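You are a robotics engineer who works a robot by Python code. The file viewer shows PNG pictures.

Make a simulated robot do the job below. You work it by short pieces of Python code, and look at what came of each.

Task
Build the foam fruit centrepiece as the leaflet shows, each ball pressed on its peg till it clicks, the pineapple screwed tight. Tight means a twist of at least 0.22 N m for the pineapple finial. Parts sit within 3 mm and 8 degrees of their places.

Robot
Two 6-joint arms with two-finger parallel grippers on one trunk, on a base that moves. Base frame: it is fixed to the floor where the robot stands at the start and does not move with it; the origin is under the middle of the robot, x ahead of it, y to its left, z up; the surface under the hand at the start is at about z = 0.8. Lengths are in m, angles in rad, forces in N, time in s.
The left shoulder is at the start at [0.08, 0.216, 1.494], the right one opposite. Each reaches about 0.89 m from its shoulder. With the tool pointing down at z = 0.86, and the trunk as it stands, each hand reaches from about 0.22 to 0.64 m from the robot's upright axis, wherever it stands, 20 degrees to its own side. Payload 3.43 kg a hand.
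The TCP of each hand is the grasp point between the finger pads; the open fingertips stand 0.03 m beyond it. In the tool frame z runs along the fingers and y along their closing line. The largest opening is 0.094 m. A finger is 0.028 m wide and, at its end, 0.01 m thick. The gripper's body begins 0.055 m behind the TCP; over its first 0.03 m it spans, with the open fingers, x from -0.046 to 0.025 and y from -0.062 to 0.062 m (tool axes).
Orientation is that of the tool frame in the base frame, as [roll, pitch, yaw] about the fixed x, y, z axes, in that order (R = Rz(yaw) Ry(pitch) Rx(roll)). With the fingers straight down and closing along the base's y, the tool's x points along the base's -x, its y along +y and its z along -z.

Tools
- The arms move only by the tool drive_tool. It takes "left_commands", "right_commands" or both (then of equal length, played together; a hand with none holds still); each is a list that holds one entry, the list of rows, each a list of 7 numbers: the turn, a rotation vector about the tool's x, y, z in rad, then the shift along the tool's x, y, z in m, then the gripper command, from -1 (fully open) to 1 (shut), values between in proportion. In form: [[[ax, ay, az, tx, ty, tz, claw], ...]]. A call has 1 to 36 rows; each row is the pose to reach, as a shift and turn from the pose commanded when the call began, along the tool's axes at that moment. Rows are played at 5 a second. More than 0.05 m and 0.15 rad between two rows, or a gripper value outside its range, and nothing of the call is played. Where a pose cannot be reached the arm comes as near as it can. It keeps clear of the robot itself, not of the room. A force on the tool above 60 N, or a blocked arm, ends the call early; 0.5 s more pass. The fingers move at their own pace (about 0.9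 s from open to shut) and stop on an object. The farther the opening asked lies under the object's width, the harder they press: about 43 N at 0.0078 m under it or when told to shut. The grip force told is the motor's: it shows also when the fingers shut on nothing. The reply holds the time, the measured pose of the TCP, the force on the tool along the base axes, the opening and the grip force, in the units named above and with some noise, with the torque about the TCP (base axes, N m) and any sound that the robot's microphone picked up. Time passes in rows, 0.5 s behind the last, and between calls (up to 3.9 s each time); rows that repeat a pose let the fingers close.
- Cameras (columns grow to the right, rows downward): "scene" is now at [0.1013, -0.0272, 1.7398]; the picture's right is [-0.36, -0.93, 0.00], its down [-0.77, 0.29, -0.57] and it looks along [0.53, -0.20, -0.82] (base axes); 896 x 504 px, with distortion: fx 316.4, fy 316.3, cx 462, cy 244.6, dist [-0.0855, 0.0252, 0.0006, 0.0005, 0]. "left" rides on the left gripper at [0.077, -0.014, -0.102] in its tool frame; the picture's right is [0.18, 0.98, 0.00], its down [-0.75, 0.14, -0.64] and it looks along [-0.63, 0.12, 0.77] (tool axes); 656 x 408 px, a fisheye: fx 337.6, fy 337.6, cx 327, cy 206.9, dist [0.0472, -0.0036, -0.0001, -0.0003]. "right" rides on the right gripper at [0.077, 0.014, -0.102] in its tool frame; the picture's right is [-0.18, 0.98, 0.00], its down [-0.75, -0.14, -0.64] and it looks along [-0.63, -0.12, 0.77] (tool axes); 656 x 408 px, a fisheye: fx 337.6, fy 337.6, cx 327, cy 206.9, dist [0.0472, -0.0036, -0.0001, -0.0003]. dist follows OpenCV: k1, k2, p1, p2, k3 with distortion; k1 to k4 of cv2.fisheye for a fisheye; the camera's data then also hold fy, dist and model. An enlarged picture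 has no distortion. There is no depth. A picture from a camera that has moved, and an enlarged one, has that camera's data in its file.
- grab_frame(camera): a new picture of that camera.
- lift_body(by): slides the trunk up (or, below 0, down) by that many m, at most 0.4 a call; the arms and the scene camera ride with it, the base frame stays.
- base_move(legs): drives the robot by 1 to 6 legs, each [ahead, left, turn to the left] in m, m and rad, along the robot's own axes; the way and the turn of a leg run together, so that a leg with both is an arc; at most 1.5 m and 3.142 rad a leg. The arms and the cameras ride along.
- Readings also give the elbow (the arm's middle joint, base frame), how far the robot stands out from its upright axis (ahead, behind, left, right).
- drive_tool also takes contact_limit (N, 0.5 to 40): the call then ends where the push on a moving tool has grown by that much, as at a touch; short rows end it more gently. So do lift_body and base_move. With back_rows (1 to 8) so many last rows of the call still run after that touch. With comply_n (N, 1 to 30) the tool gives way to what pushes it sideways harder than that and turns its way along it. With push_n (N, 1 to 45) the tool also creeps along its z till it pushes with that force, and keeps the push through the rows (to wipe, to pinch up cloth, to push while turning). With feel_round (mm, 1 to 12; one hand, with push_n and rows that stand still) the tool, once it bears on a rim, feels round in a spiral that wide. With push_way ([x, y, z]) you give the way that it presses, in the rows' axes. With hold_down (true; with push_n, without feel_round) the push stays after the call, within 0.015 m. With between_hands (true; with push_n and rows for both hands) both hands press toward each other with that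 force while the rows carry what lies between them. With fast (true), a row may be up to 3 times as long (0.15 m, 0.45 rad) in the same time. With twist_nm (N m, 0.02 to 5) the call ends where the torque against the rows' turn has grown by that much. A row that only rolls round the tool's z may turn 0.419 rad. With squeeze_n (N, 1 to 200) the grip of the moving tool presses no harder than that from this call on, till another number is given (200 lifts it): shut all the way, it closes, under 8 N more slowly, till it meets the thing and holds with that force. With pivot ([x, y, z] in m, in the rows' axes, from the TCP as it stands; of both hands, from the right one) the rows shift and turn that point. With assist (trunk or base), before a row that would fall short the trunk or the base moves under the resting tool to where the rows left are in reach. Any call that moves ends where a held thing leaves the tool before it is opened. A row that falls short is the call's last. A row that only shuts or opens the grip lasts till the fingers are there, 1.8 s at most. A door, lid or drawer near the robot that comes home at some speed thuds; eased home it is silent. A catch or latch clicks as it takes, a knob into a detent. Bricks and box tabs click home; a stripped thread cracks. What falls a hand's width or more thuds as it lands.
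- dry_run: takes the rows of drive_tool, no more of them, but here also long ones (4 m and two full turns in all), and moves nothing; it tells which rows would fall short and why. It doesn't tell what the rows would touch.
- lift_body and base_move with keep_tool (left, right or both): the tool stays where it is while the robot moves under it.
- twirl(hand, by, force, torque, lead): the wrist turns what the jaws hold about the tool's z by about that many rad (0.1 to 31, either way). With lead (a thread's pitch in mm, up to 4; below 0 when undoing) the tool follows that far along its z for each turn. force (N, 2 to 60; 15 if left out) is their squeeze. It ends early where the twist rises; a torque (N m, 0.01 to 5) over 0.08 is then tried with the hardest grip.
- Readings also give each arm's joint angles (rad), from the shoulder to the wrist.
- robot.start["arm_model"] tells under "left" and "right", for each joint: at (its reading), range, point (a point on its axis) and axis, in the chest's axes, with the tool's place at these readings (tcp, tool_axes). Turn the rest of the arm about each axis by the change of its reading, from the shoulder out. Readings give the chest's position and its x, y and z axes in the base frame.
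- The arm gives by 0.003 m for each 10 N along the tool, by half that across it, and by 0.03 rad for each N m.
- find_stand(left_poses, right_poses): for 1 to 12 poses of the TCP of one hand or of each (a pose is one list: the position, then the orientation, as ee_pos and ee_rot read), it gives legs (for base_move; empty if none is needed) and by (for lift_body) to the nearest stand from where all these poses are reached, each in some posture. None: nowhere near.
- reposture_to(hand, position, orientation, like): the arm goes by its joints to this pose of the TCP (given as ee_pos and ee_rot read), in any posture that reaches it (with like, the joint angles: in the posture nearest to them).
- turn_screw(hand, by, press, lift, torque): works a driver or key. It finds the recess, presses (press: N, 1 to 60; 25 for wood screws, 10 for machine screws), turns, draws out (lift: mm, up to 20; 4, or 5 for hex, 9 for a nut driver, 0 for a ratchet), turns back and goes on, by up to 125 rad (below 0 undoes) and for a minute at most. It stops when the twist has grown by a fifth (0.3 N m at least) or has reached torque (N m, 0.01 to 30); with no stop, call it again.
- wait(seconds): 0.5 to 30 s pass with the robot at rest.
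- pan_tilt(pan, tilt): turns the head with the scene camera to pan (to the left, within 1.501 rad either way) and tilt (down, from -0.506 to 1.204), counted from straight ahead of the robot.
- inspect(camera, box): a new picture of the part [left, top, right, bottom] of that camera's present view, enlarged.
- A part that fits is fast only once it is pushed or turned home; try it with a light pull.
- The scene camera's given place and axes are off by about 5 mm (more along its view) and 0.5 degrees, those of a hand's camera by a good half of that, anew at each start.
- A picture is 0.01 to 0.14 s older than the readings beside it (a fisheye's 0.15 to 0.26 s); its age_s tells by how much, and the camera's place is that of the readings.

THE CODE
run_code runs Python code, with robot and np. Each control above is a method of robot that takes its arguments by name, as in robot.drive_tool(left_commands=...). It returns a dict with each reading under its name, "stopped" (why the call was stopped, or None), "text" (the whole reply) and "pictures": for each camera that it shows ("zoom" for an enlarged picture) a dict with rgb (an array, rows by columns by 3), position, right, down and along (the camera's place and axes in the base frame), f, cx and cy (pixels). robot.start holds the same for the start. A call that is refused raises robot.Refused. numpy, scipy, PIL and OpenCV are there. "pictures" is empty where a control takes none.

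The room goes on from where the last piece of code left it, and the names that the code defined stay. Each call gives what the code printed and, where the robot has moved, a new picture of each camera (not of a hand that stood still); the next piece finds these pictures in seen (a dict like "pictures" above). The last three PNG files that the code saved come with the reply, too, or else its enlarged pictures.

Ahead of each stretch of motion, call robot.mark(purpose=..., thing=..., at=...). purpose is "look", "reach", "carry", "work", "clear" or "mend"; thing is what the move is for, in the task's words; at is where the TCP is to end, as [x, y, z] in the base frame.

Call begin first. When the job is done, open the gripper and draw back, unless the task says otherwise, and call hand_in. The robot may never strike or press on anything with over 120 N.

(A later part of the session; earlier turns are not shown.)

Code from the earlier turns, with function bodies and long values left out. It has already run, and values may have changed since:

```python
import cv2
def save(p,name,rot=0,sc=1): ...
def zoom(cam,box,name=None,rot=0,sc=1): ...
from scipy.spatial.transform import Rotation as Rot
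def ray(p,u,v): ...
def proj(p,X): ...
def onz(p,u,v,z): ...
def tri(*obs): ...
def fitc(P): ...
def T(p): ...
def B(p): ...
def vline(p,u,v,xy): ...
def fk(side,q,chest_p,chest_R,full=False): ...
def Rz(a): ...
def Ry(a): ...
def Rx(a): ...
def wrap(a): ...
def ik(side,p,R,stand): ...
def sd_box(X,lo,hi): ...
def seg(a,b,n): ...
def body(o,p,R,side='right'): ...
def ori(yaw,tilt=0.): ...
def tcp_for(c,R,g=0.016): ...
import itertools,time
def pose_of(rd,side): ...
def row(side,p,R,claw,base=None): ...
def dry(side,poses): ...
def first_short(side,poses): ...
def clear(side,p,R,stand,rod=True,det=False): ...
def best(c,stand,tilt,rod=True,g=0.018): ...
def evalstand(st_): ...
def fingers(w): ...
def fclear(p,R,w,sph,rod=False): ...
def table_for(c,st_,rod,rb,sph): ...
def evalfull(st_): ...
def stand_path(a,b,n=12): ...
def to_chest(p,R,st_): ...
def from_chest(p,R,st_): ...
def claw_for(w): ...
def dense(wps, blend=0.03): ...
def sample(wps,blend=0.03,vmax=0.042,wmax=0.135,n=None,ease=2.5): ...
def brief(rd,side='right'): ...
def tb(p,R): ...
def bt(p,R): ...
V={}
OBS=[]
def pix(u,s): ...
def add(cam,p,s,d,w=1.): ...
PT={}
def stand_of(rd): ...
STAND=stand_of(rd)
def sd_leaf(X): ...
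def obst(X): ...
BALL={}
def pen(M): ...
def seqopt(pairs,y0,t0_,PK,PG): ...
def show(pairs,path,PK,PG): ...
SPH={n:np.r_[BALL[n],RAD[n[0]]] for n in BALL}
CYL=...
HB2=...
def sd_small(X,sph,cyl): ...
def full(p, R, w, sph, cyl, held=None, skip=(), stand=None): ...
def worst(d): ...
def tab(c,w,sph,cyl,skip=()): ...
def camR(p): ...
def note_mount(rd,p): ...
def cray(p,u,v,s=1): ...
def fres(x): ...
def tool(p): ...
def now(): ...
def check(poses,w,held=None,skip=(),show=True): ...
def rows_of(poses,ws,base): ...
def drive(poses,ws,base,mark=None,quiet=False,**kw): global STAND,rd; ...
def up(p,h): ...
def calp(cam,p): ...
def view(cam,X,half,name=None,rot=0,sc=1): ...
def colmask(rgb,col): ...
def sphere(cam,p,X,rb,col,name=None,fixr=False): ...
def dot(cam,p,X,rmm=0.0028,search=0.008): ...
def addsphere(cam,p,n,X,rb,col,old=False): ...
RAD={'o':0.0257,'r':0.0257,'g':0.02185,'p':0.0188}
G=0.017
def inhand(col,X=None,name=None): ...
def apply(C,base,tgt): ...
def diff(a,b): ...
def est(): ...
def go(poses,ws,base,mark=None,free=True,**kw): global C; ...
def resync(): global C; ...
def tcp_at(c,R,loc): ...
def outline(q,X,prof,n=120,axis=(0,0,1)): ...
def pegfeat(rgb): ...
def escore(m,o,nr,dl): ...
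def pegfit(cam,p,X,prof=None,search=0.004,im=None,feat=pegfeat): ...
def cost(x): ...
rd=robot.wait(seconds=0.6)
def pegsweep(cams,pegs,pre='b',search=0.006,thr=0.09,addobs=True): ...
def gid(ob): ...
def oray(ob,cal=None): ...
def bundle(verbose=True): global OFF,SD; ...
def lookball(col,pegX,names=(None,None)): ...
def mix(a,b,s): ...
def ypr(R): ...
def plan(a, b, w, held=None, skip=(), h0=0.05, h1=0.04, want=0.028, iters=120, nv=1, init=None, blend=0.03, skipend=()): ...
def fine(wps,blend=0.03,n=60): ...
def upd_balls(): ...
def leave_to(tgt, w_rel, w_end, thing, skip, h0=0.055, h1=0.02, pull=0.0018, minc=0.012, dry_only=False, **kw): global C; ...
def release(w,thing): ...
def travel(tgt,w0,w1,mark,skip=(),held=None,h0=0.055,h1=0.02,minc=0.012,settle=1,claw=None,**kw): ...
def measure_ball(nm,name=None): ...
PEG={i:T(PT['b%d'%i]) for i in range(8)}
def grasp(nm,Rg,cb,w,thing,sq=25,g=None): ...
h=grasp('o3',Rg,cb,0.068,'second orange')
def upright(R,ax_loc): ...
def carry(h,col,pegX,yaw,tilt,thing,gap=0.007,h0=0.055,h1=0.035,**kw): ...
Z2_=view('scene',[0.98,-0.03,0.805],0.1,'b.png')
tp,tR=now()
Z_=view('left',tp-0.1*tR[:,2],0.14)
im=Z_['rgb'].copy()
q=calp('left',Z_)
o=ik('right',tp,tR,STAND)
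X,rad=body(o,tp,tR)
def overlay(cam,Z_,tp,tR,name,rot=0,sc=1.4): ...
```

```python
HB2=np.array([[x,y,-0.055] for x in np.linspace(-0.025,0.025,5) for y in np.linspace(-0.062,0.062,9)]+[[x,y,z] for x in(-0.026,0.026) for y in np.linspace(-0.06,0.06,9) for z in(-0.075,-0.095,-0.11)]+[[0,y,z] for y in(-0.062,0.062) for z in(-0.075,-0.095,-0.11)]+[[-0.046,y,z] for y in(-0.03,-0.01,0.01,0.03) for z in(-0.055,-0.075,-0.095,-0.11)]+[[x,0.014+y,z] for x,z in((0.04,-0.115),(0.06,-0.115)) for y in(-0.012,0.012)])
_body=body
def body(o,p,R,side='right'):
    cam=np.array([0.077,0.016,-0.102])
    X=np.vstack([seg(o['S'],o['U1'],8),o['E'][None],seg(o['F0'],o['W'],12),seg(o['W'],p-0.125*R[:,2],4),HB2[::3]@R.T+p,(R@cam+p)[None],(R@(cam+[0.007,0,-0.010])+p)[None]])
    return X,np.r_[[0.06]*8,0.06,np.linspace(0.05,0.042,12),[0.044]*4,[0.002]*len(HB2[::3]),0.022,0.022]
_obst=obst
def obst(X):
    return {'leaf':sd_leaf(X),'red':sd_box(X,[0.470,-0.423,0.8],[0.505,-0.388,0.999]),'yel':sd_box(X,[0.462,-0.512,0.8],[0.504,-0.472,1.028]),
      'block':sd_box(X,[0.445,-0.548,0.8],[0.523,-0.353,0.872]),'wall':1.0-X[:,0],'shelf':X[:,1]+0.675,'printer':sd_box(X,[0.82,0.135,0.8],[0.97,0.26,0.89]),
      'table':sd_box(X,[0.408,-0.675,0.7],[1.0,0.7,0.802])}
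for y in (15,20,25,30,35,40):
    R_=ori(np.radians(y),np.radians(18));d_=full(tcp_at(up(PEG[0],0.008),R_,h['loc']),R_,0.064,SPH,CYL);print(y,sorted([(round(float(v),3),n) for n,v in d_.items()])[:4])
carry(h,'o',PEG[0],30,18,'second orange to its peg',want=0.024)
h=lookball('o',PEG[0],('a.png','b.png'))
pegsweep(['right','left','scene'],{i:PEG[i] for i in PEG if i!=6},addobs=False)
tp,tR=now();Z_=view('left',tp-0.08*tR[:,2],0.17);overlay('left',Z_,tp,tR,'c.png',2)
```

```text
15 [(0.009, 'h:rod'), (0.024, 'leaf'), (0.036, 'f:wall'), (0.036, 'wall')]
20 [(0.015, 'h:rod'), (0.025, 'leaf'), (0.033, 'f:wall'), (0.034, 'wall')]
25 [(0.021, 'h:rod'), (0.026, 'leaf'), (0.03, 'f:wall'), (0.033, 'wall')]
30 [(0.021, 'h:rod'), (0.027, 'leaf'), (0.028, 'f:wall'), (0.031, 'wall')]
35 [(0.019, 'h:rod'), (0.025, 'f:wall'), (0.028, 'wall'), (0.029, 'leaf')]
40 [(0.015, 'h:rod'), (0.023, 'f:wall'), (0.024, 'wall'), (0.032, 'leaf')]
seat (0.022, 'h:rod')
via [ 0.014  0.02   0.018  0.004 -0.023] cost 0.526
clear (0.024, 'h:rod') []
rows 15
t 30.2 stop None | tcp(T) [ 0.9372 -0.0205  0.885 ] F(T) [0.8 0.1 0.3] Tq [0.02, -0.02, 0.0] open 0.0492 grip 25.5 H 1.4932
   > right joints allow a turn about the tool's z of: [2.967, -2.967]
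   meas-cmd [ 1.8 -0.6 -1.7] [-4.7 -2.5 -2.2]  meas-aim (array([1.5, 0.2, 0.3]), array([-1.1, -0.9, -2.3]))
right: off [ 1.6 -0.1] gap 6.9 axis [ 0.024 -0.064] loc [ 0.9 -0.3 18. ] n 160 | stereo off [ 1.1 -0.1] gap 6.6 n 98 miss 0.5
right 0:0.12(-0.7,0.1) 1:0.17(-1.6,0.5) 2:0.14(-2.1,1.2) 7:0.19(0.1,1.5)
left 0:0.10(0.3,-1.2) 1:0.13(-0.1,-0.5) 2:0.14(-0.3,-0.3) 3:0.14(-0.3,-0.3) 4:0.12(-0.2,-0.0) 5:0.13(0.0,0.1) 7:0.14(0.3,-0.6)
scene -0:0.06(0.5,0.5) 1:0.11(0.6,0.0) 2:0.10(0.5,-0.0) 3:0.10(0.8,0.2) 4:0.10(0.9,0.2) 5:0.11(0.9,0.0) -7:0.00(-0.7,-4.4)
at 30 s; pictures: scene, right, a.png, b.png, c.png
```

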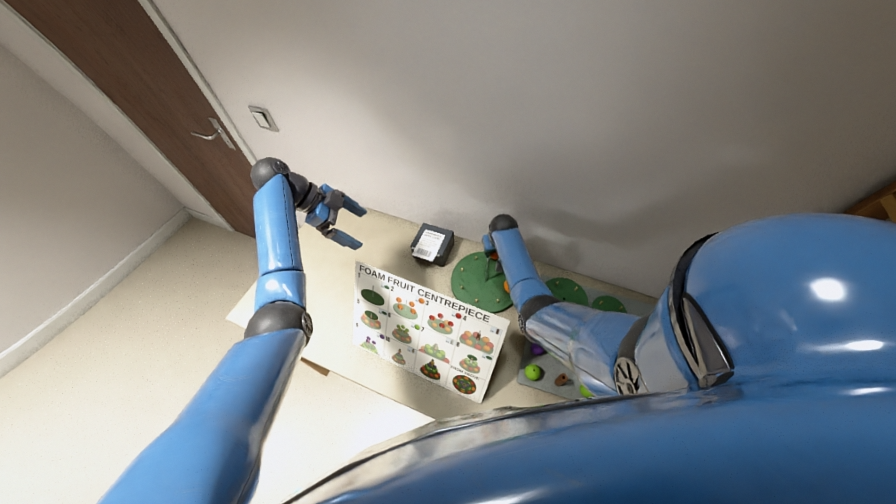

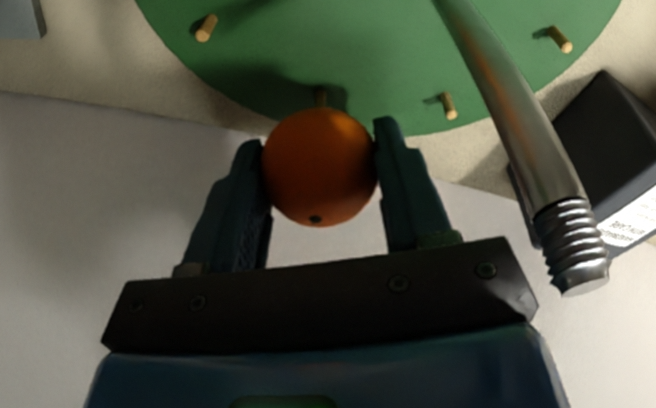

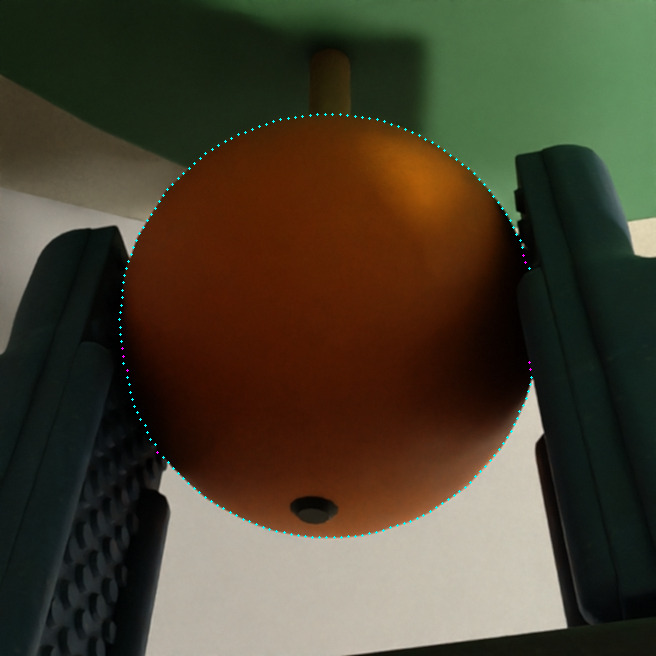

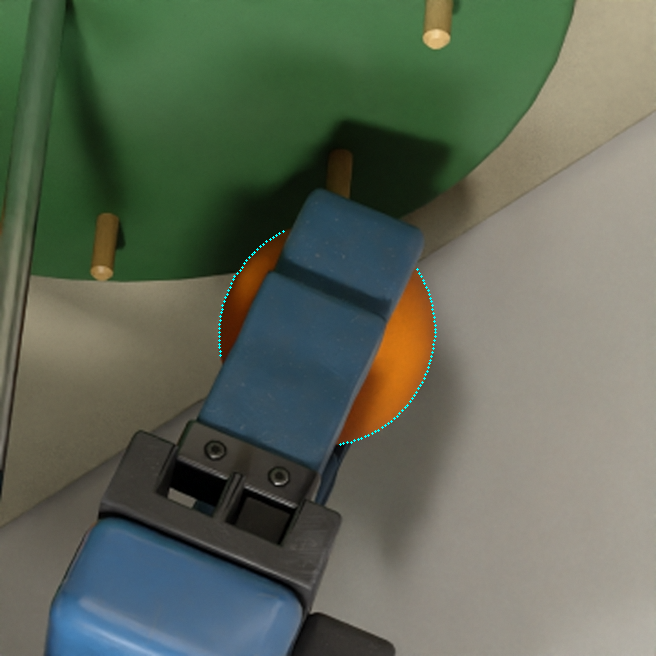

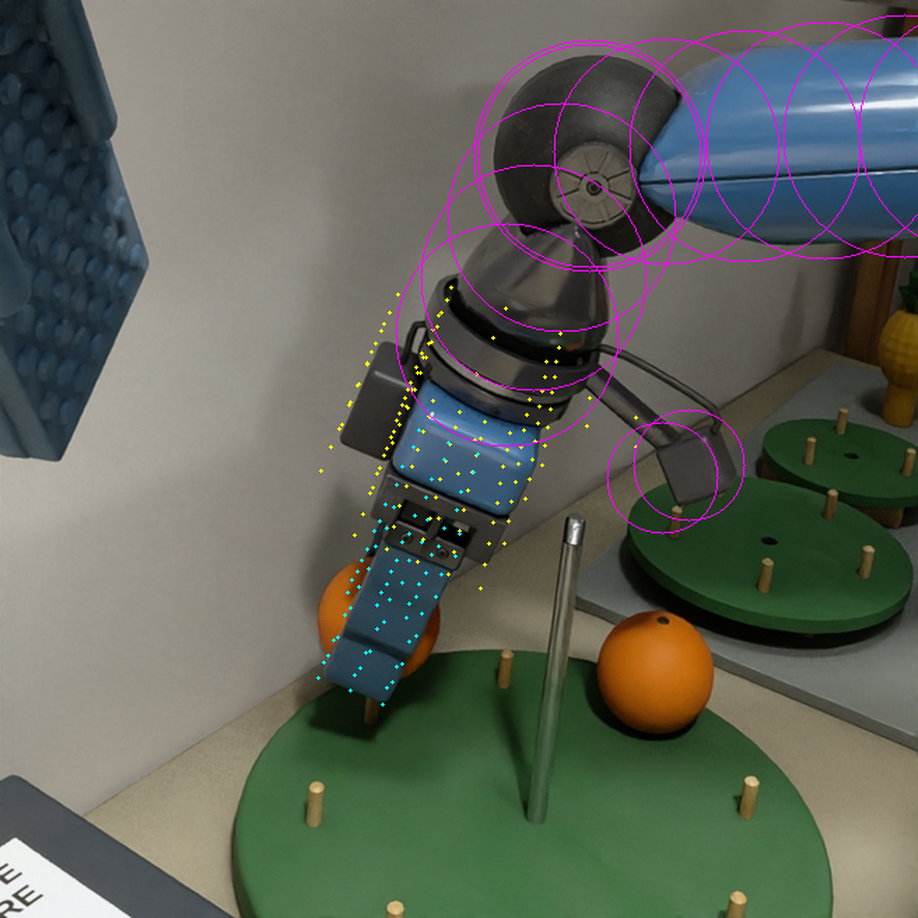

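```python
EP=[0];FREE={i for i in range(8) if i!=6}
def survey(pegs,col=None,verbose=False,cams=('right','left','scene')):
    EP[0]+=1;pre='e%d_'%EP[0];n0=len(OBS)
    pegsweep(cams,pegs,pre,search=0.004)
    h=None
    if col:
        h=inhand(col);add('right',h['Z'],1,{pre+'c':h['s']['uv']},w=1.5)
        for cam in('left','scene'):
            Z_=view(cam,h['c'],0.04);s_=sphere(cam,Z_,h['c'],RAD[col],col)
            if s_ is not None and s_['n']>70 and np.linalg.norm(np.cross(s_['d'],h['c']-s_['o']))<0.003: add(cam,Z_,1,{pre+'c':s_['uv']},w=1.0)
    for ob in OBS[n0:]: ob['gs']=(0.0004,0.001)
    bundle(verbose)
    ks=[i for i in pegs if pre+str(i) in PT and SD[pre+str(i)][:2].max()<0.002]
    A=np.array([pegs[i] for i in ks]);Bm=np.array([T(PT[pre+str(i)]) for i in ks]);ca,cb_=A.mean(0),Bm.mean(0)
    a,b=(A-ca)[:,:2],(Bm-cb_)[:,:2];th=np.arctan2((a[:,0]*b[:,1]-a[:,1]*b[:,0]).sum(),(a*b).sum()) if len(ks)>1 else 0.
    f=lambda X:Rz(th)@(X-ca)+cb_
    print('pegs used',ks,'shift',((cb_-ca)*1000).round(1),'turn deg',round(np.degrees(th),2),'rms',round(np.sqrt(np.mean([(f(x)-y)**2 for x,y in zip(A,Bm)]))*1000,2))
    if col:
        h=inhand(col);h['cb']=T(PT[pre+'c']) if pre+'c' in PT else None
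        print('ball',h['c'],h['cb'],'axis',h['axis'])
    return f,h
f,h=survey({i:PEG[i] for i in FREE},'o',True)
PEG={i:f(PEG[i]) for i in PEG};print(PEG[0],(h['c']-PEG[0])*1000)
```

```text
right 0:0.12(-0.7,0.1) 1:0.17(-1.6,0.5) 2:0.14(-2.1,1.2) 7:0.19(0.1,1.4)
left 0:0.10(0.3,-1.2) 1:0.13(-0.1,-0.5) 2:0.14(-0.3,-0.3) 3:0.13(-0.3,-0.3) 4:0.12(-0.2,-0.0) 5:0.13(0.0,0.1) 7:0.14(0.3,-0.6)
scene -0:0.06(0.4,0.5) 1:0.10(0.5,0.0) 2:0.10(0.5,-0.0) 3:0.10(0.8,0.2) 4:0.10(0.9,0.2) 5:0.12(0.9,0.0) -7:0.00(0.8,-1.8)
scene [  3.4   1.4 -16.5  11.5 -10.4   0.1] sd [2.2 2.  2.1 2.  2.2 1.6]
left [ 2.4 -0.9 -2.5  0.2  1.4 -2.1] sd [1.2 1.3 1.5 1.7 1.8 1.8]
right [ 1.8 -0.6 -3.2 -3.2  1.9  3.1] sd [0.4 0.7 1.1 2.  2.  1.7]
off [ 0.4791 -1.0221  0.6845] fing [47.8126 14.0471 29.7637] rms mm 0.29 worst [('left', 'm3', 1.3), ('left', 'm1', 1.0), ('scene', 't0', 0.9), ('scene', 't1', 0.8), ('scene', 'white', 0.8)]
pegs used [0, 1, 2, 3, 4, 5, 7] shift [ 1.4 -0.3 -1.3] turn deg 0.16 rms 0.3
ball [ 0.9423 -0.0188  0.8675] [ 0.9431 -0.0185  0.8666] axis [ 0.0232 -0.0632  1.0016]
[ 0.9424 -0.0187  0.8335] [-0.0845 -0.1332 33.9868]
at 30 s; pictures: 567_zoom.png, 569_zoom.png, 572_zoom.png
```

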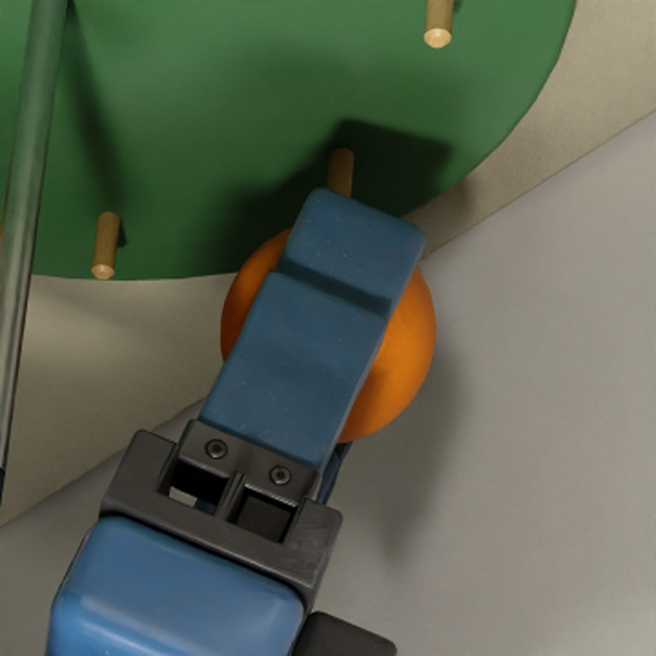

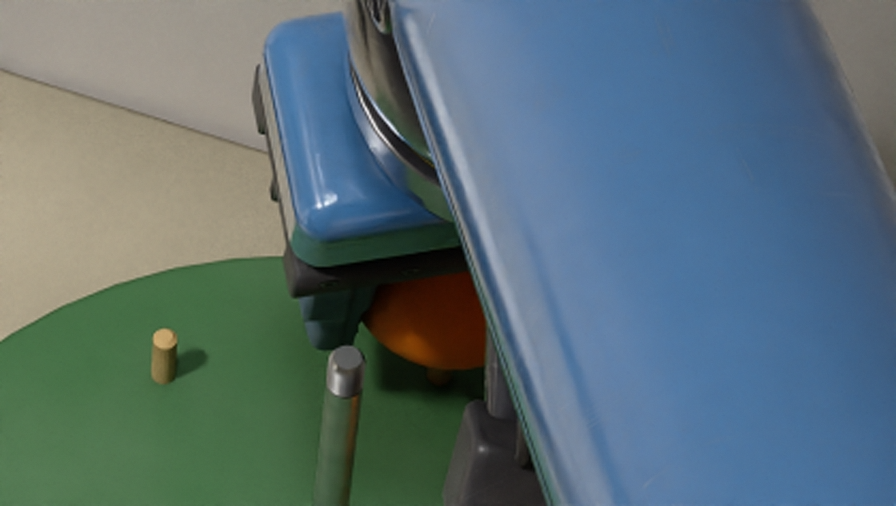

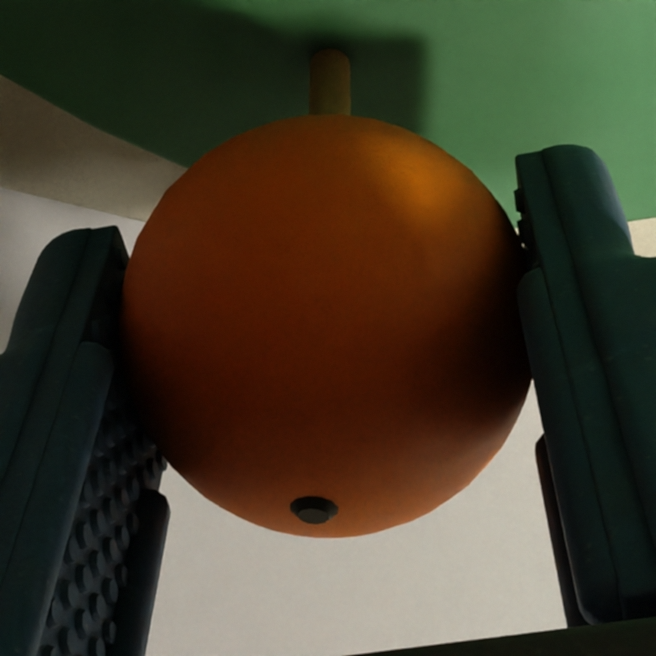

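```python
def align(h,col,pegX,thing,gap=0.003,dyaw=0.):
    cur=now();c=h['cb'] if h.get('cb') is not None else h['c'];loc=cur[1].T@(c-cur[0])
    R_=Rz(np.radians(dyaw))@upright(cur[1],cur[1].T@h['axis']);tg=(tcp_at(up(pegX,RAD[col]+gap),R_,loc),R_)
    print('seat',worst(full(tcp_at(up(pegX,RAD[col]-0.018),R_,loc),R_,2*RAD[col]+0.012,SPH,CYL)))
    path=[mix(cur,tg,s) for s in(0.3,0.75,1,1)]
    go(path,0,cur,('carry',thing))
for dy in (0,3,6):
    cur=now();R_=Rz(np.radians(dy))@upright(cur[1],cur[1].T@h['axis']);print(dy,worst(full(tcp_at(up(PEG[0],0.008),R_,h['loc']),R_,0.064,SPH,CYL)))
align(h,'o',PEG[0],'second orange to its peg',dyaw=3)
f,h=survey({i:PEG[i] for i in FREE},'o');PEG={i:f(PEG[i]) for i in PEG};print((h['cb']-PEG[0])*1000,(h['c']-PEG[0])*1000)
save(h['Z'],'a.png')
```

```text
0 (0.015, 'h:rod')
3 (0.018, 'h:rod')
6 (0.019, 'h:rod')
seat (0.018, 'h:rod')
t 31.0 stop None | tcp(T) [ 0.9351 -0.019   0.88  ] F(T) [ 0.2 -0.6 -0.7] Tq [0.0, -0.02, 0.0] open 0.0492 grip 25.1 H 1.4932
   > right joints allow a turn about the tool's z of: [2.967, -2.967]
   meas-cmd [ 1.2  0.  -1.3] [-2.1  1.3  3.2]  meas-aim (array([-0.6,  0.6,  0.4]), array([2.6, 3.8, 5.3]))
right -0:0.08(-0.2,-0.3) 1:0.15(0.1,-0.6) 2:0.11(1.0,-1.2) 7:0.19(-1.0,1.0)
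left -0:0.07(-0.6,-0.6) 1:0.13(-0.7,0.2) 2:0.13(-0.8,0.1) 3:0.13(-1.0,-0.0) 4:0.12(-1.2,0.1) 5:0.12(-1.2,0.3) 7:0.14(-0.8,-0.1)
scene -0:0.06(-3.4,-0.6) 1:0.10(-0.1,0.1) 2:0.10(-0.3,0.0) 3:0.10(-0.3,0.4) 4:0.10(-0.2,0.6) 5:0.11(-0.0,0.7) -7:0.00(2.3,3.9)
pegs used [1, 2, 3, 4, 5, 7] shift [-0.6 -0.7  1. ] turn deg 0.12 rms 0.24
ball [ 0.941  -0.0182  0.8636] [ 0.9414 -0.0181  0.8632] axis [ 0.0058 -0.0036  1.0039]
[-0.3833  1.0392 28.6753] [-0.8473  0.9006 29.0345]
at 31 s; pictures: scene, right, a.png
```

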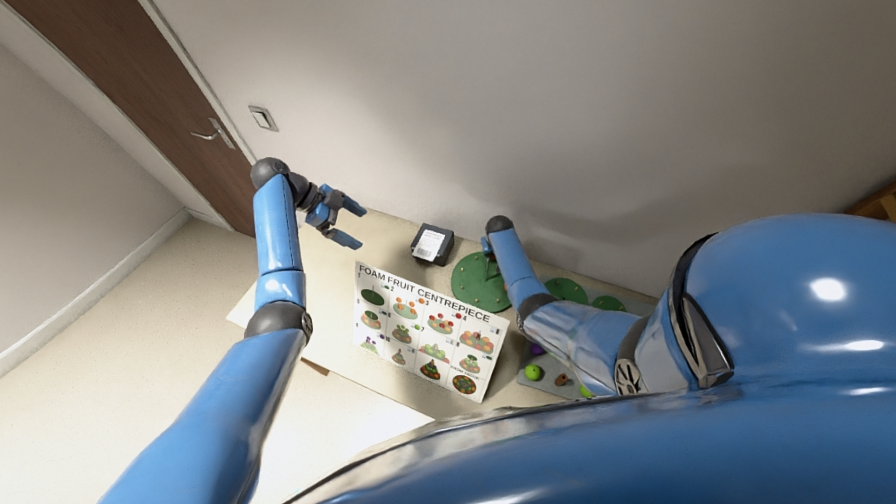

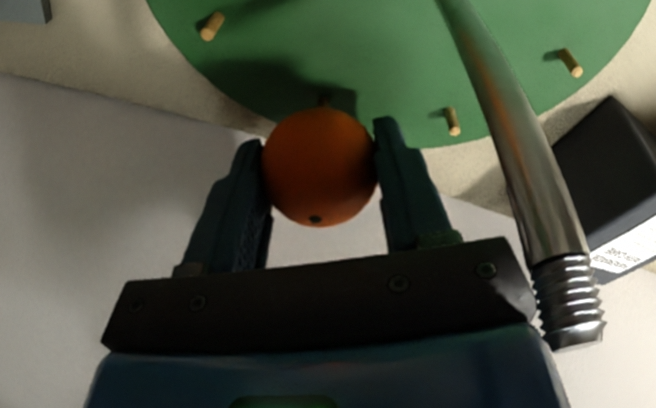

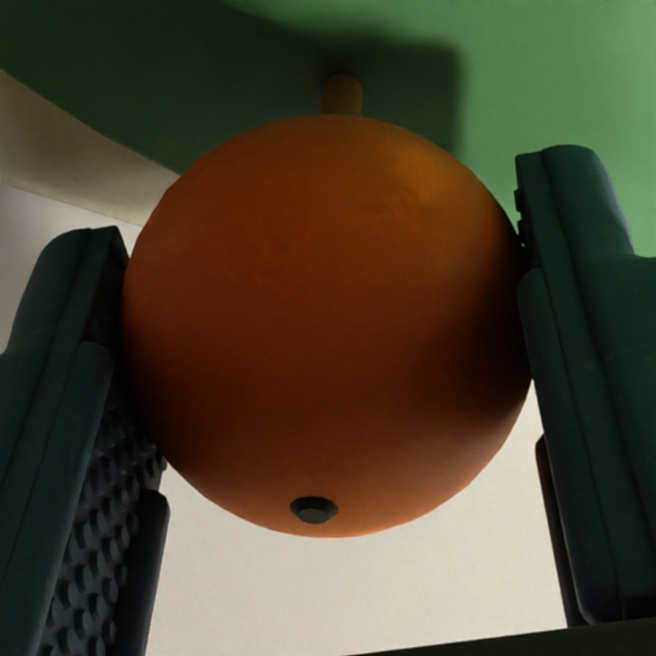

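```python
def heard(): return str(rd.get('heard') or '')
def fz():
    f_=rd.get('right_mean force') or rd['right_force'];return T(f_)
def insert(h,col,pegX,thing,off=None):
    cur=now();c=(h['cb']*0.6+h['c']*0.4) if h.get('cb') is not None else h['c'];rb=RAD[col]
    d=np.r_[(pegX-c)[:2],0] if off is None else np.r_[-np.array(off),0]
    tot=c[2]-(pegX[2]+rb-0.0172);n=int(np.ceil(tot/0.004))
    zs=np.r_[0.001,np.linspace(0.001,tot,n+1)[1:]]
    go([(cur[0]+d+[0,0,-z],cur[1]) for z in zs],0,cur,('work','press the %s on its peg'%thing),free=False,contact_limit=6)
    left=tot-(cur[0][2]-now()[0][2]);print('still to go mm',round(left*1000,1));return left
def press(thing,F=15,n=4):
    cur=now();way=[float(x) for x in cur[1].T@[0,0,-1.]];f_=T(rd['right_force']);d=np.r_[np.clip(f_[:2]*0.00025,-0.001,0.001),0]
    go([(cur[0]+d,cur[1])]*n,0,cur,('work','press the %s on its peg'%thing),free=False,push_n=F,push_way=way)
    print('sank',round((cur[0][2]-now()[0][2])*1000,1),'mean F',fz().round(1));return 'snap' in heard() or 'click' in heard()
KZ=0.00053
def pull(thing,F=3.):
    cur=now();z=(T(rd['right_force'])[2]+F)*KZ
    go([(up(cur[0],z*s),cur[1]) for s in(0.55,1,1,1)],0,cur,('work','light pull on the %s'%thing),free=False,quiet=True)
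    rise=(now()[0][2]-cur[0][2])*1000;print('pull F',fz().round(1),T(rd['right_force']).round(1),'rise',round(rise,1),heard());return T(rd['right_force'])[2],rise
def seat(h,col,pegX,thing,F=15):
    left=insert(h,col,pegX,thing);snapped='snap' in heard()
    if left>0.005: print('CAUGHT');return False
    if not snapped: snapped=press(thing,F)
    if not snapped: print('NO SNAP');return False
    f_,rise=pull(thing);return f_<-1.0 and rise<1.5
ok=seat(h,'o',PEG[0],'second orange');print(ok)
h=lookball('o',PEG[0],('a.png',None))
```

```text
t 32.9 stop None | tcp(T) [ 0.9359 -0.0203  0.8609] F(T) [-1.2 -0.9  1.1] Tq [0.0, 0.02, 0.0] open 0.0492 grip 25.4 H 1.4933
   > right joints allow a turn about the tool's z of: [2.967, -2.967]
   meas-cmd [ 0.6 -0.2 -1.3] [-1.7 -0.7  0.6]  meas-aim (array([-0.6, -0.2, -0.1]), array([ 0.4, -2. , -2.6]))
still to go mm -0.1
t 33.9 stop None | tcp(T) [ 0.9341 -0.0203  0.8596] F(T) [-3.2 -0.7 15.6] Tq [-0.02, -0.06, 0.01] open 0.0492 grip 24.9 H 1.4945
   > right joints allow a turn about the tool's z of: [2.967, -2.967]
   > heard: snap
sank 1.4 mean F [-2.6 -0.4 13.9]
   meas-cmd [  0.1   0.  -10.7] [-3.8 -3.1  0.5]  meas-aim (array([ 0.4,  0.7, -8. ]), array([-5.9,  7.6, -1.3]))
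pull F [ 0.4 -0.2 -3.3] [ 0.5  0.1 -3.2] rise 1.8 
False
right: off [-1.2 -0.1] gap -16.6 axis [-0.008 -0.01 ] loc [ 1.  -0.2 17.9] n 156 | stereo off [-0.6  0.2] gap -17.4 n 93 miss 0.2
at 35 s; pictures: scene, right, a.png
```

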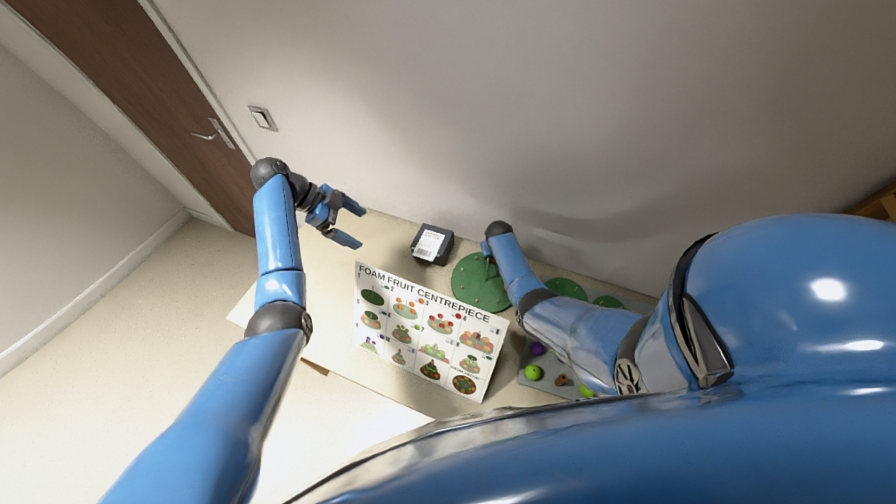

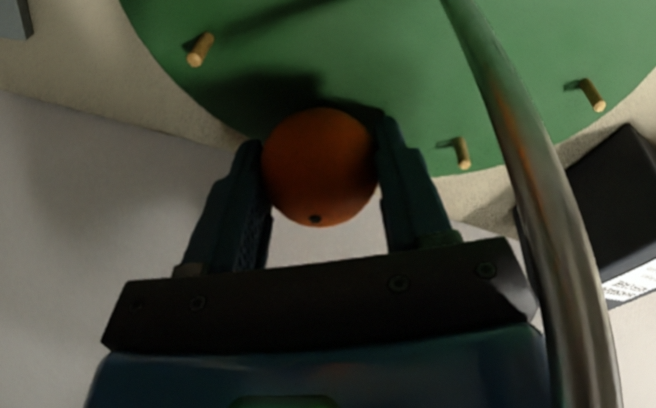

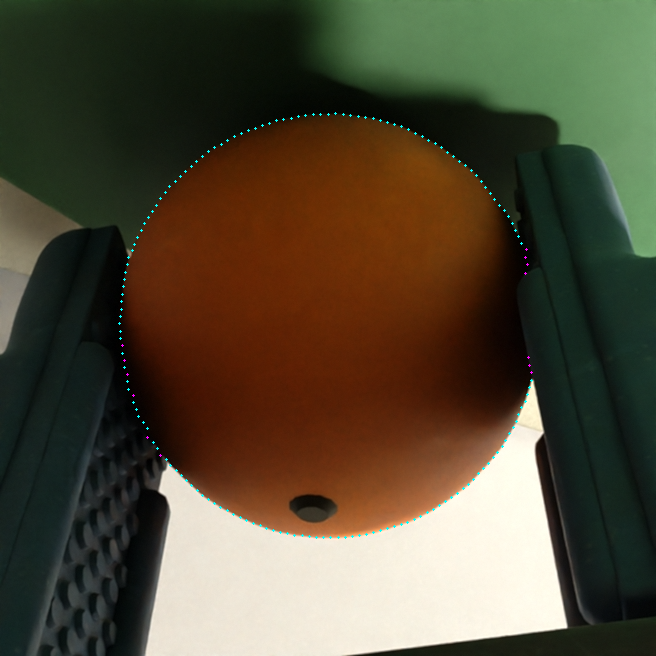

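```python
release(0.064,'second orange');FREE.discard(0);SPH['B0']=np.r_[PEG[0][:2],0.843,0.0257]
C0=fitc(np.array(list(PEG.values())))[0];CYL['rod'][:2]=C0;CYL['plate'][:2]=C0;CYL['plate'][4]=0.818;CYL['rod'][4]=0.951
peg0=[np.r_[PEG[i][:2],0.8428] for i in range(8)]
TILT=np.radians(np.arange(-30,31,6));YAW=np.radians(np.arange(-130,181,10))
nY=len(YAW);TT=np.repeat(TILT,nY);YY=np.tile(YAW,len(TILT));DD=np.hypot(YY[:,None]-YY[None],TT[:,None]-TT[None])*0.5;SAME=np.where(TT[:,None]==TT[None],DD,1e3)
PG={i:tab(peg0[i],0.062,{str(j):np.r_[peg0[j],0.0257] for j in range(8) if j!=i and (i%2 or j%2==0)},CYL) for i in FREE}
PK={n:tab(BALL[n],0.068,{m:v for m,v in SPH.items() if m!=n and m[0]!='B' and not(n[0]!='o' and m[0]=='o')},CYL) for n in ('o2','o4','r1','r2','r3','r4')}
print('     ',' '.join('%9d'%round(np.degrees(t)) for t in TILT))
for n,M in [('peg%d'%i,PG[i]) for i in PG]+sorted(PK.items()):
    print('%-5s'%n,' '.join('%4d@%-4d'%(max(-99,round(M[i].max()*1000)),round(np.degrees(YAW[M[i].argmax()]))) for i in range(len(TILT))))
bo=[]
for perm in (['o2','o4'],['o4','o2']):
    for order in ([2,4],[4,2]):
        for rp in itertools.permutations(['r1','r2','r3','r4']):
            for ro in ([3,1,7,5],[1,3,5,7],[3,5,7,1],[5,3,1,7],[7,5,3,1],[7,1,3,5],[3,7,5,1],[1,7,3,5],[1,7,5,3],[3,1,5,7]):
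                pairs=list(zip(perm,order))+list(zip(rp,ro));bo.append(seqopt(pairs,np.radians(33),np.radians(18),PK,PG)+(pairs,))
bo.sort(key=lambda x:x[0])
for b_ in bo[:3]: print(b_[0]);show(b_[2],b_[1],PK,PG)
```

```text
meas-cmd [ -0.5  -1.9 -10.5] [-4.5 -2.1  0. ]  meas-aim (array([-0.6, -1.9,  0.3]), array([-0.7,  1. , -0.4]))
released 0.0641 [-0.  -0.3  0.6] None
            -30       -24       -18       -12        -6         0         6        12        18        24        30
peg1    10@-100   12@-110   11@-110    9@-120  -99@-130  -99@-130  -99@-130   11@10     12@10     12@10     10@80  
peg2     0@-70     9@-70    16@-80    28@-90    32@-110  -99@-130   31@60     21@70     15@110     9@-20     0@110 
peg3    -5@-70     6@-30    12@-20    26@20     15@40     -3@-120   14@-120   23@-120   12@160     6@150    -5@110 
peg4    13@80     21@60      5@30     -9@30    -20@60    -28@-130  -20@-120  -11@-130    0@-120   21@-120   12@140 
peg5    29@-50    35@-50    26@-60    15@-60     3@-60    -9@-130    3@120    15@120    26@120    36@130    36@130 
peg7    29@-130   35@-130   34@-130   30@-120   23@-110   33@40     34@40     33@50     35@50     38@50     35@50  
o2      32@0      40@10     47@10     54@20     60@20     45@10     30@40     21@-130   20@-130   17@-130   13@-130
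o4      31@50     35@50     37@50     39@50     37@50     33@-130   37@-130   39@-130   37@-130   35@-130   31@-130
r1      36@-40    40@-40    43@-40    45@-40    47@-40    35@-130   37@-130   35@-130   33@180    33@180    33@180 
r2      29@-40    30@-40    32@-40    28@-50     7@-60   -13@-130    7@120    25@150    26@170    26@170    26@170 
r3      26@80     22@70     16@50      7@50      0@40      6@-100   16@-100   25@-90    28@-90    28@-90    26@-100
r4      25@90     22@60     19@50      9@50      3@40     15@-90    23@-90    25@-90    25@-90    25@-90    25@-90 
7.626509226456915
('o2', 2, 6, 40, 50) 0.03 0.03
('o4', 4, -24, 50, 60) 0.035 0.021
('r1', 7, 0, 20, 20) 0.031 0.028
('r2', 5, -24, -40, -40) 0.03 0.034
('r4', 3, 12, -90, -120) 0.025 0.023
('r3', 1, 18, -90, -10) 0.028 0.011
7.804999818364018
('o4', 4, -24, 50, 60) 0.035 0.021
('o2', 2, 6, 40, 50) 0.03 0.03
('r1', 7, 0, 30, 30) 0.035 0.032
('r2', 5, -24, -40, -40) 0.03 0.034
('r4', 3, 12, -90, -120) 0.025 0.023
('r3', 1, 18, -90, -10) 0.028 0.011
7.818434756162209
('o2', 2, 6, 40, 50) 0.03 0.03
('o4', 4, -24, 50, 60) 0.035 0.021
('r1', 3, -12, 20, 20) 0.032 0.026
('r2', 5, -24, -40, -40) 0.03 0.034
('r4', 7, 6, -90, -110) 0.023 0.023
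('r3', 1, 18, -90, -10) 0.028 0.011
at 36 s; pictures: scene, right
```

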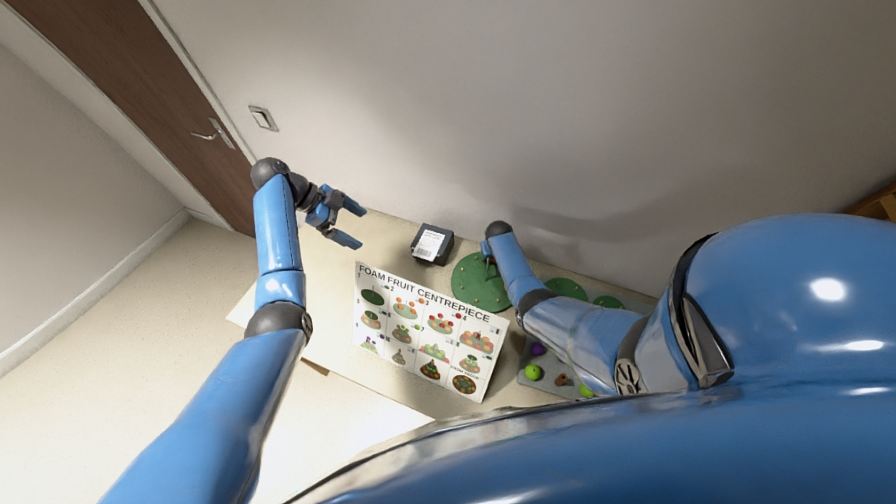

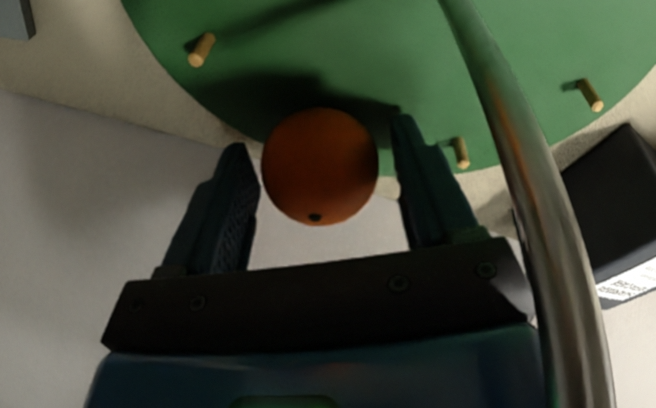

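```python
nm='o2';Rg=ori(np.radians(40),np.radians(6))
travel((up(tcp_for(BALL[nm],Rg,G),0.045),Rg),0.064,0.068,('reach','third orange'),skip=('B0',),want=0.024)
cb=measure_ball(nm)
f,_=survey({i:PEG[i] for i in FREE},None,cams=('left','scene'))
def grasp(nm,Rg,cb,w,thing,sq=25,g=None):
    cur=now();pg=tcp_for(cb,Rg,g or G);pg[2]+=0.0005
    path=sample([cur,(pg,Rg)],vmax=0.025)
    if check(fine([cur,(pg,Rg)],n=10),w,skip=(nm,))<0.012: raise RuntimeError('too close')
    go(path+[path[-1]]*2,[w]*len(path)+[0,0],cur,('reach',thing),free=False,squeeze_n=sq)
    SPH.pop(nm,None)
    h=inhand(nm[0]);print('held',h['c'],'loc',(h['loc']*1000).round(1),'axis',h['axis'],h['n']);return h
h=grasp(nm,Rg,cb,0.068,'third orange');save(h['Z'],'a.png')
```

```text
via [ 0.076  0.103  0.004  0.032 -0.05 ] cost 0.446
clear (0.018, 'h:rod') [(0.018, 'h:rod')]
rows 14
t 39.8 stop None | tcp(T) [ 0.7601 -0.3085  0.8954] F(T) [ 0.4  0.2 -0.5] Tq [0.04, 0.0, -0.01] open 0.0681 grip 0.0 H 1.4944
   > right joints allow a turn about the tool's z of: [3.84, -2.094]
   meas-cmd [ 0.2 -0.5 -0.1] [-5.2 -2.1 -2.9]  meas-aim (array([-0.5,  0.1,  0.2]), array([-1.6, -0.8, -3.1]))
o2 by size [ 0.7627 -0.3098  0.8326] by height [ 0.763  -0.3096  0.832 ] prior [ 0.7622 -0.308   0.832 ] n 180 dot [ 0.7627 -0.3099  0.8579]
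left 1:0.12(0.1,-0.3) 2:0.13(0.2,-0.3) 3:0.13(0.1,-0.7) 4:0.12(-0.2,-0.7) 5:0.12(-0.4,-0.6) 7:0.13(-0.3,-0.7)
scene 1:0.11(0.2,-0.0) 2:0.10(-0.2,-0.3) 3:0.10(-0.4,-0.1) 4:0.10(-0.7,0.2) 5:0.11(-0.6,0.5) 7:0.13(0.1,0.4)
pegs used [1, 2, 3, 4, 5, 7] shift [-0.3  0.  -0.3] turn deg -0.19 rms 0.19
clear (0.023, 'self') []
t 42.4 stop None | tcp(T) [ 0.7619 -0.3098  0.8494] F(T) [-0.4  2.   1.4] Tq [0.1, 0.01, 0.04] open 0.0498 grip 21.6 H 1.4944
   > right joints allow a turn about the tool's z of: [3.84, -2.094]
   meas-cmd [1.5 1.  0.8] [-3.2  2.1  5. ]  meas-aim (array([1.2, 1.7, 0.9]), array([2. , 4.2, 7.9]))
held [ 0.763  -0.3087  0.8336] loc [ 1.2  0.1 16.9] axis [-0.0038 -0.0257  1.0036] 156
at 42 s; pictures: scene, right, a.png
```

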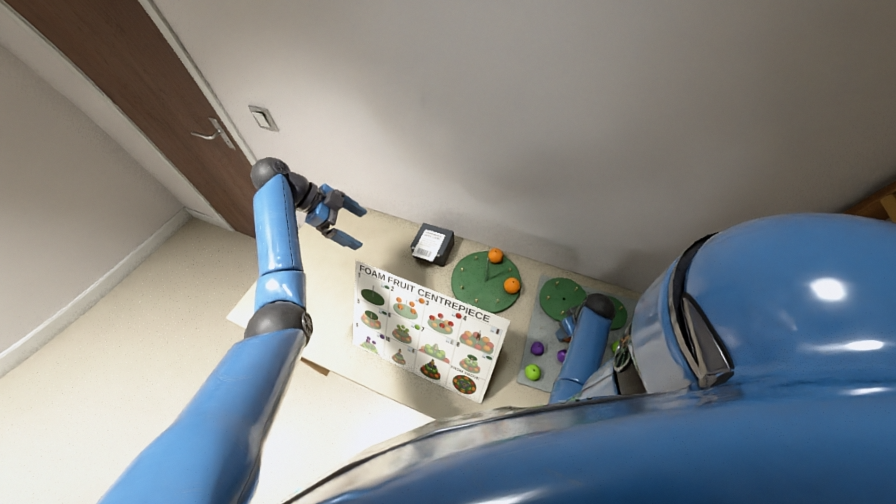

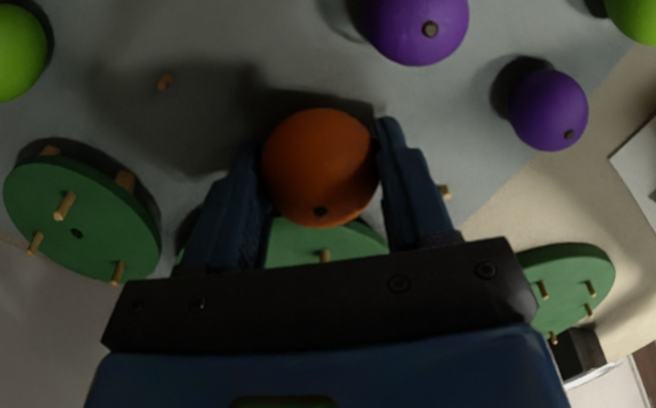

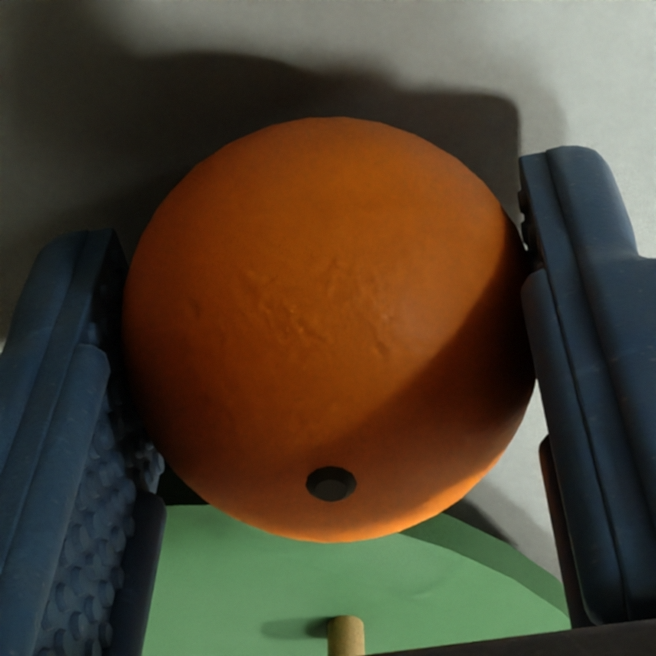

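```python
PEG={i:f(PEG[i]) for i in PEG}
carry(h,'o',PEG[2],50,6,'third orange to its peg',gap=0.012,nv=2,iters=220,init=[0,0,0.07,0,0.1, 0,0,0.09,0,0.1],want=0.026)
f,h=survey({i:PEG[i] for i in FREE},'o');PEG={i:f(PEG[i]) for i in PEG};print((h['cb']-PEG[2])*1000,(h['c']-PEG[2])*1000)
tp,tR=now();Z_=view('left',[0.75,-0.05,1.0],0.2);overlay('left',Z_,tp,tR,'c.png',2);save(h['Z'],'a.png')
```

```text
seat (0.027, 'ext')
via [-0.021 -0.089 -0.013 -0.093 -0.01  -0.012  0.058  0.098 -0.104 -0.169] cost 0.592
clear (0.019, 'b:mid') [(0.019, 'b:mid')]
rows 17
t 46.0 stop None | tcp(T) [0.8538 0.0719 0.8908] F(T) [ 0.8 -0.2  0.3] Tq [-0.01, 0.0, 0.0] open 0.0498 grip 22.3 H 1.4945
   > right joints allow a turn about the tool's z of: [3.142, -2.793]
   meas-cmd [0.3 0.7 0.1] [-1.1 -4.1 -2.7]  meas-aim (array([-0.3,  1.2,  2.4]), array([ 2.7, -2.7, -2.5]))
right 1:0.16(0.0,-1.0) -2:0.09(0.3,-1.0) 7:0.18(0.2,-1.4)
left 1:0.09(-0.9,1.0) 2:0.11(-1.0,0.2) 3:0.14(-1.4,0.8) 4:0.13(-1.8,0.9) 5:0.13(-1.8,0.9) -7:0.01(-1.7,1.5)
scene -1:0.00(-3.8,3.9) -2:0.07(-0.3,0.2) 3:0.11(-0.2,-0.0) 4:0.11(-0.1,0.2) -5:0.04(-3.9,-5.2) -7:0.02(3.5,-1.1)
pegs used [1, 3, 4] shift [-1.8 -0.4  1.3] turn deg -0.22 rms 0.32
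ball [0.8556 0.0723 0.8743] [0.8559 0.0724 0.8743] axis [-0.0034 -0.0049  1.0039]
[ 1.5962  1.8685 39.0674] [ 1.2802  1.7531 39.0574]
at 46 s; pictures: scene, right, c.png, a.png
```

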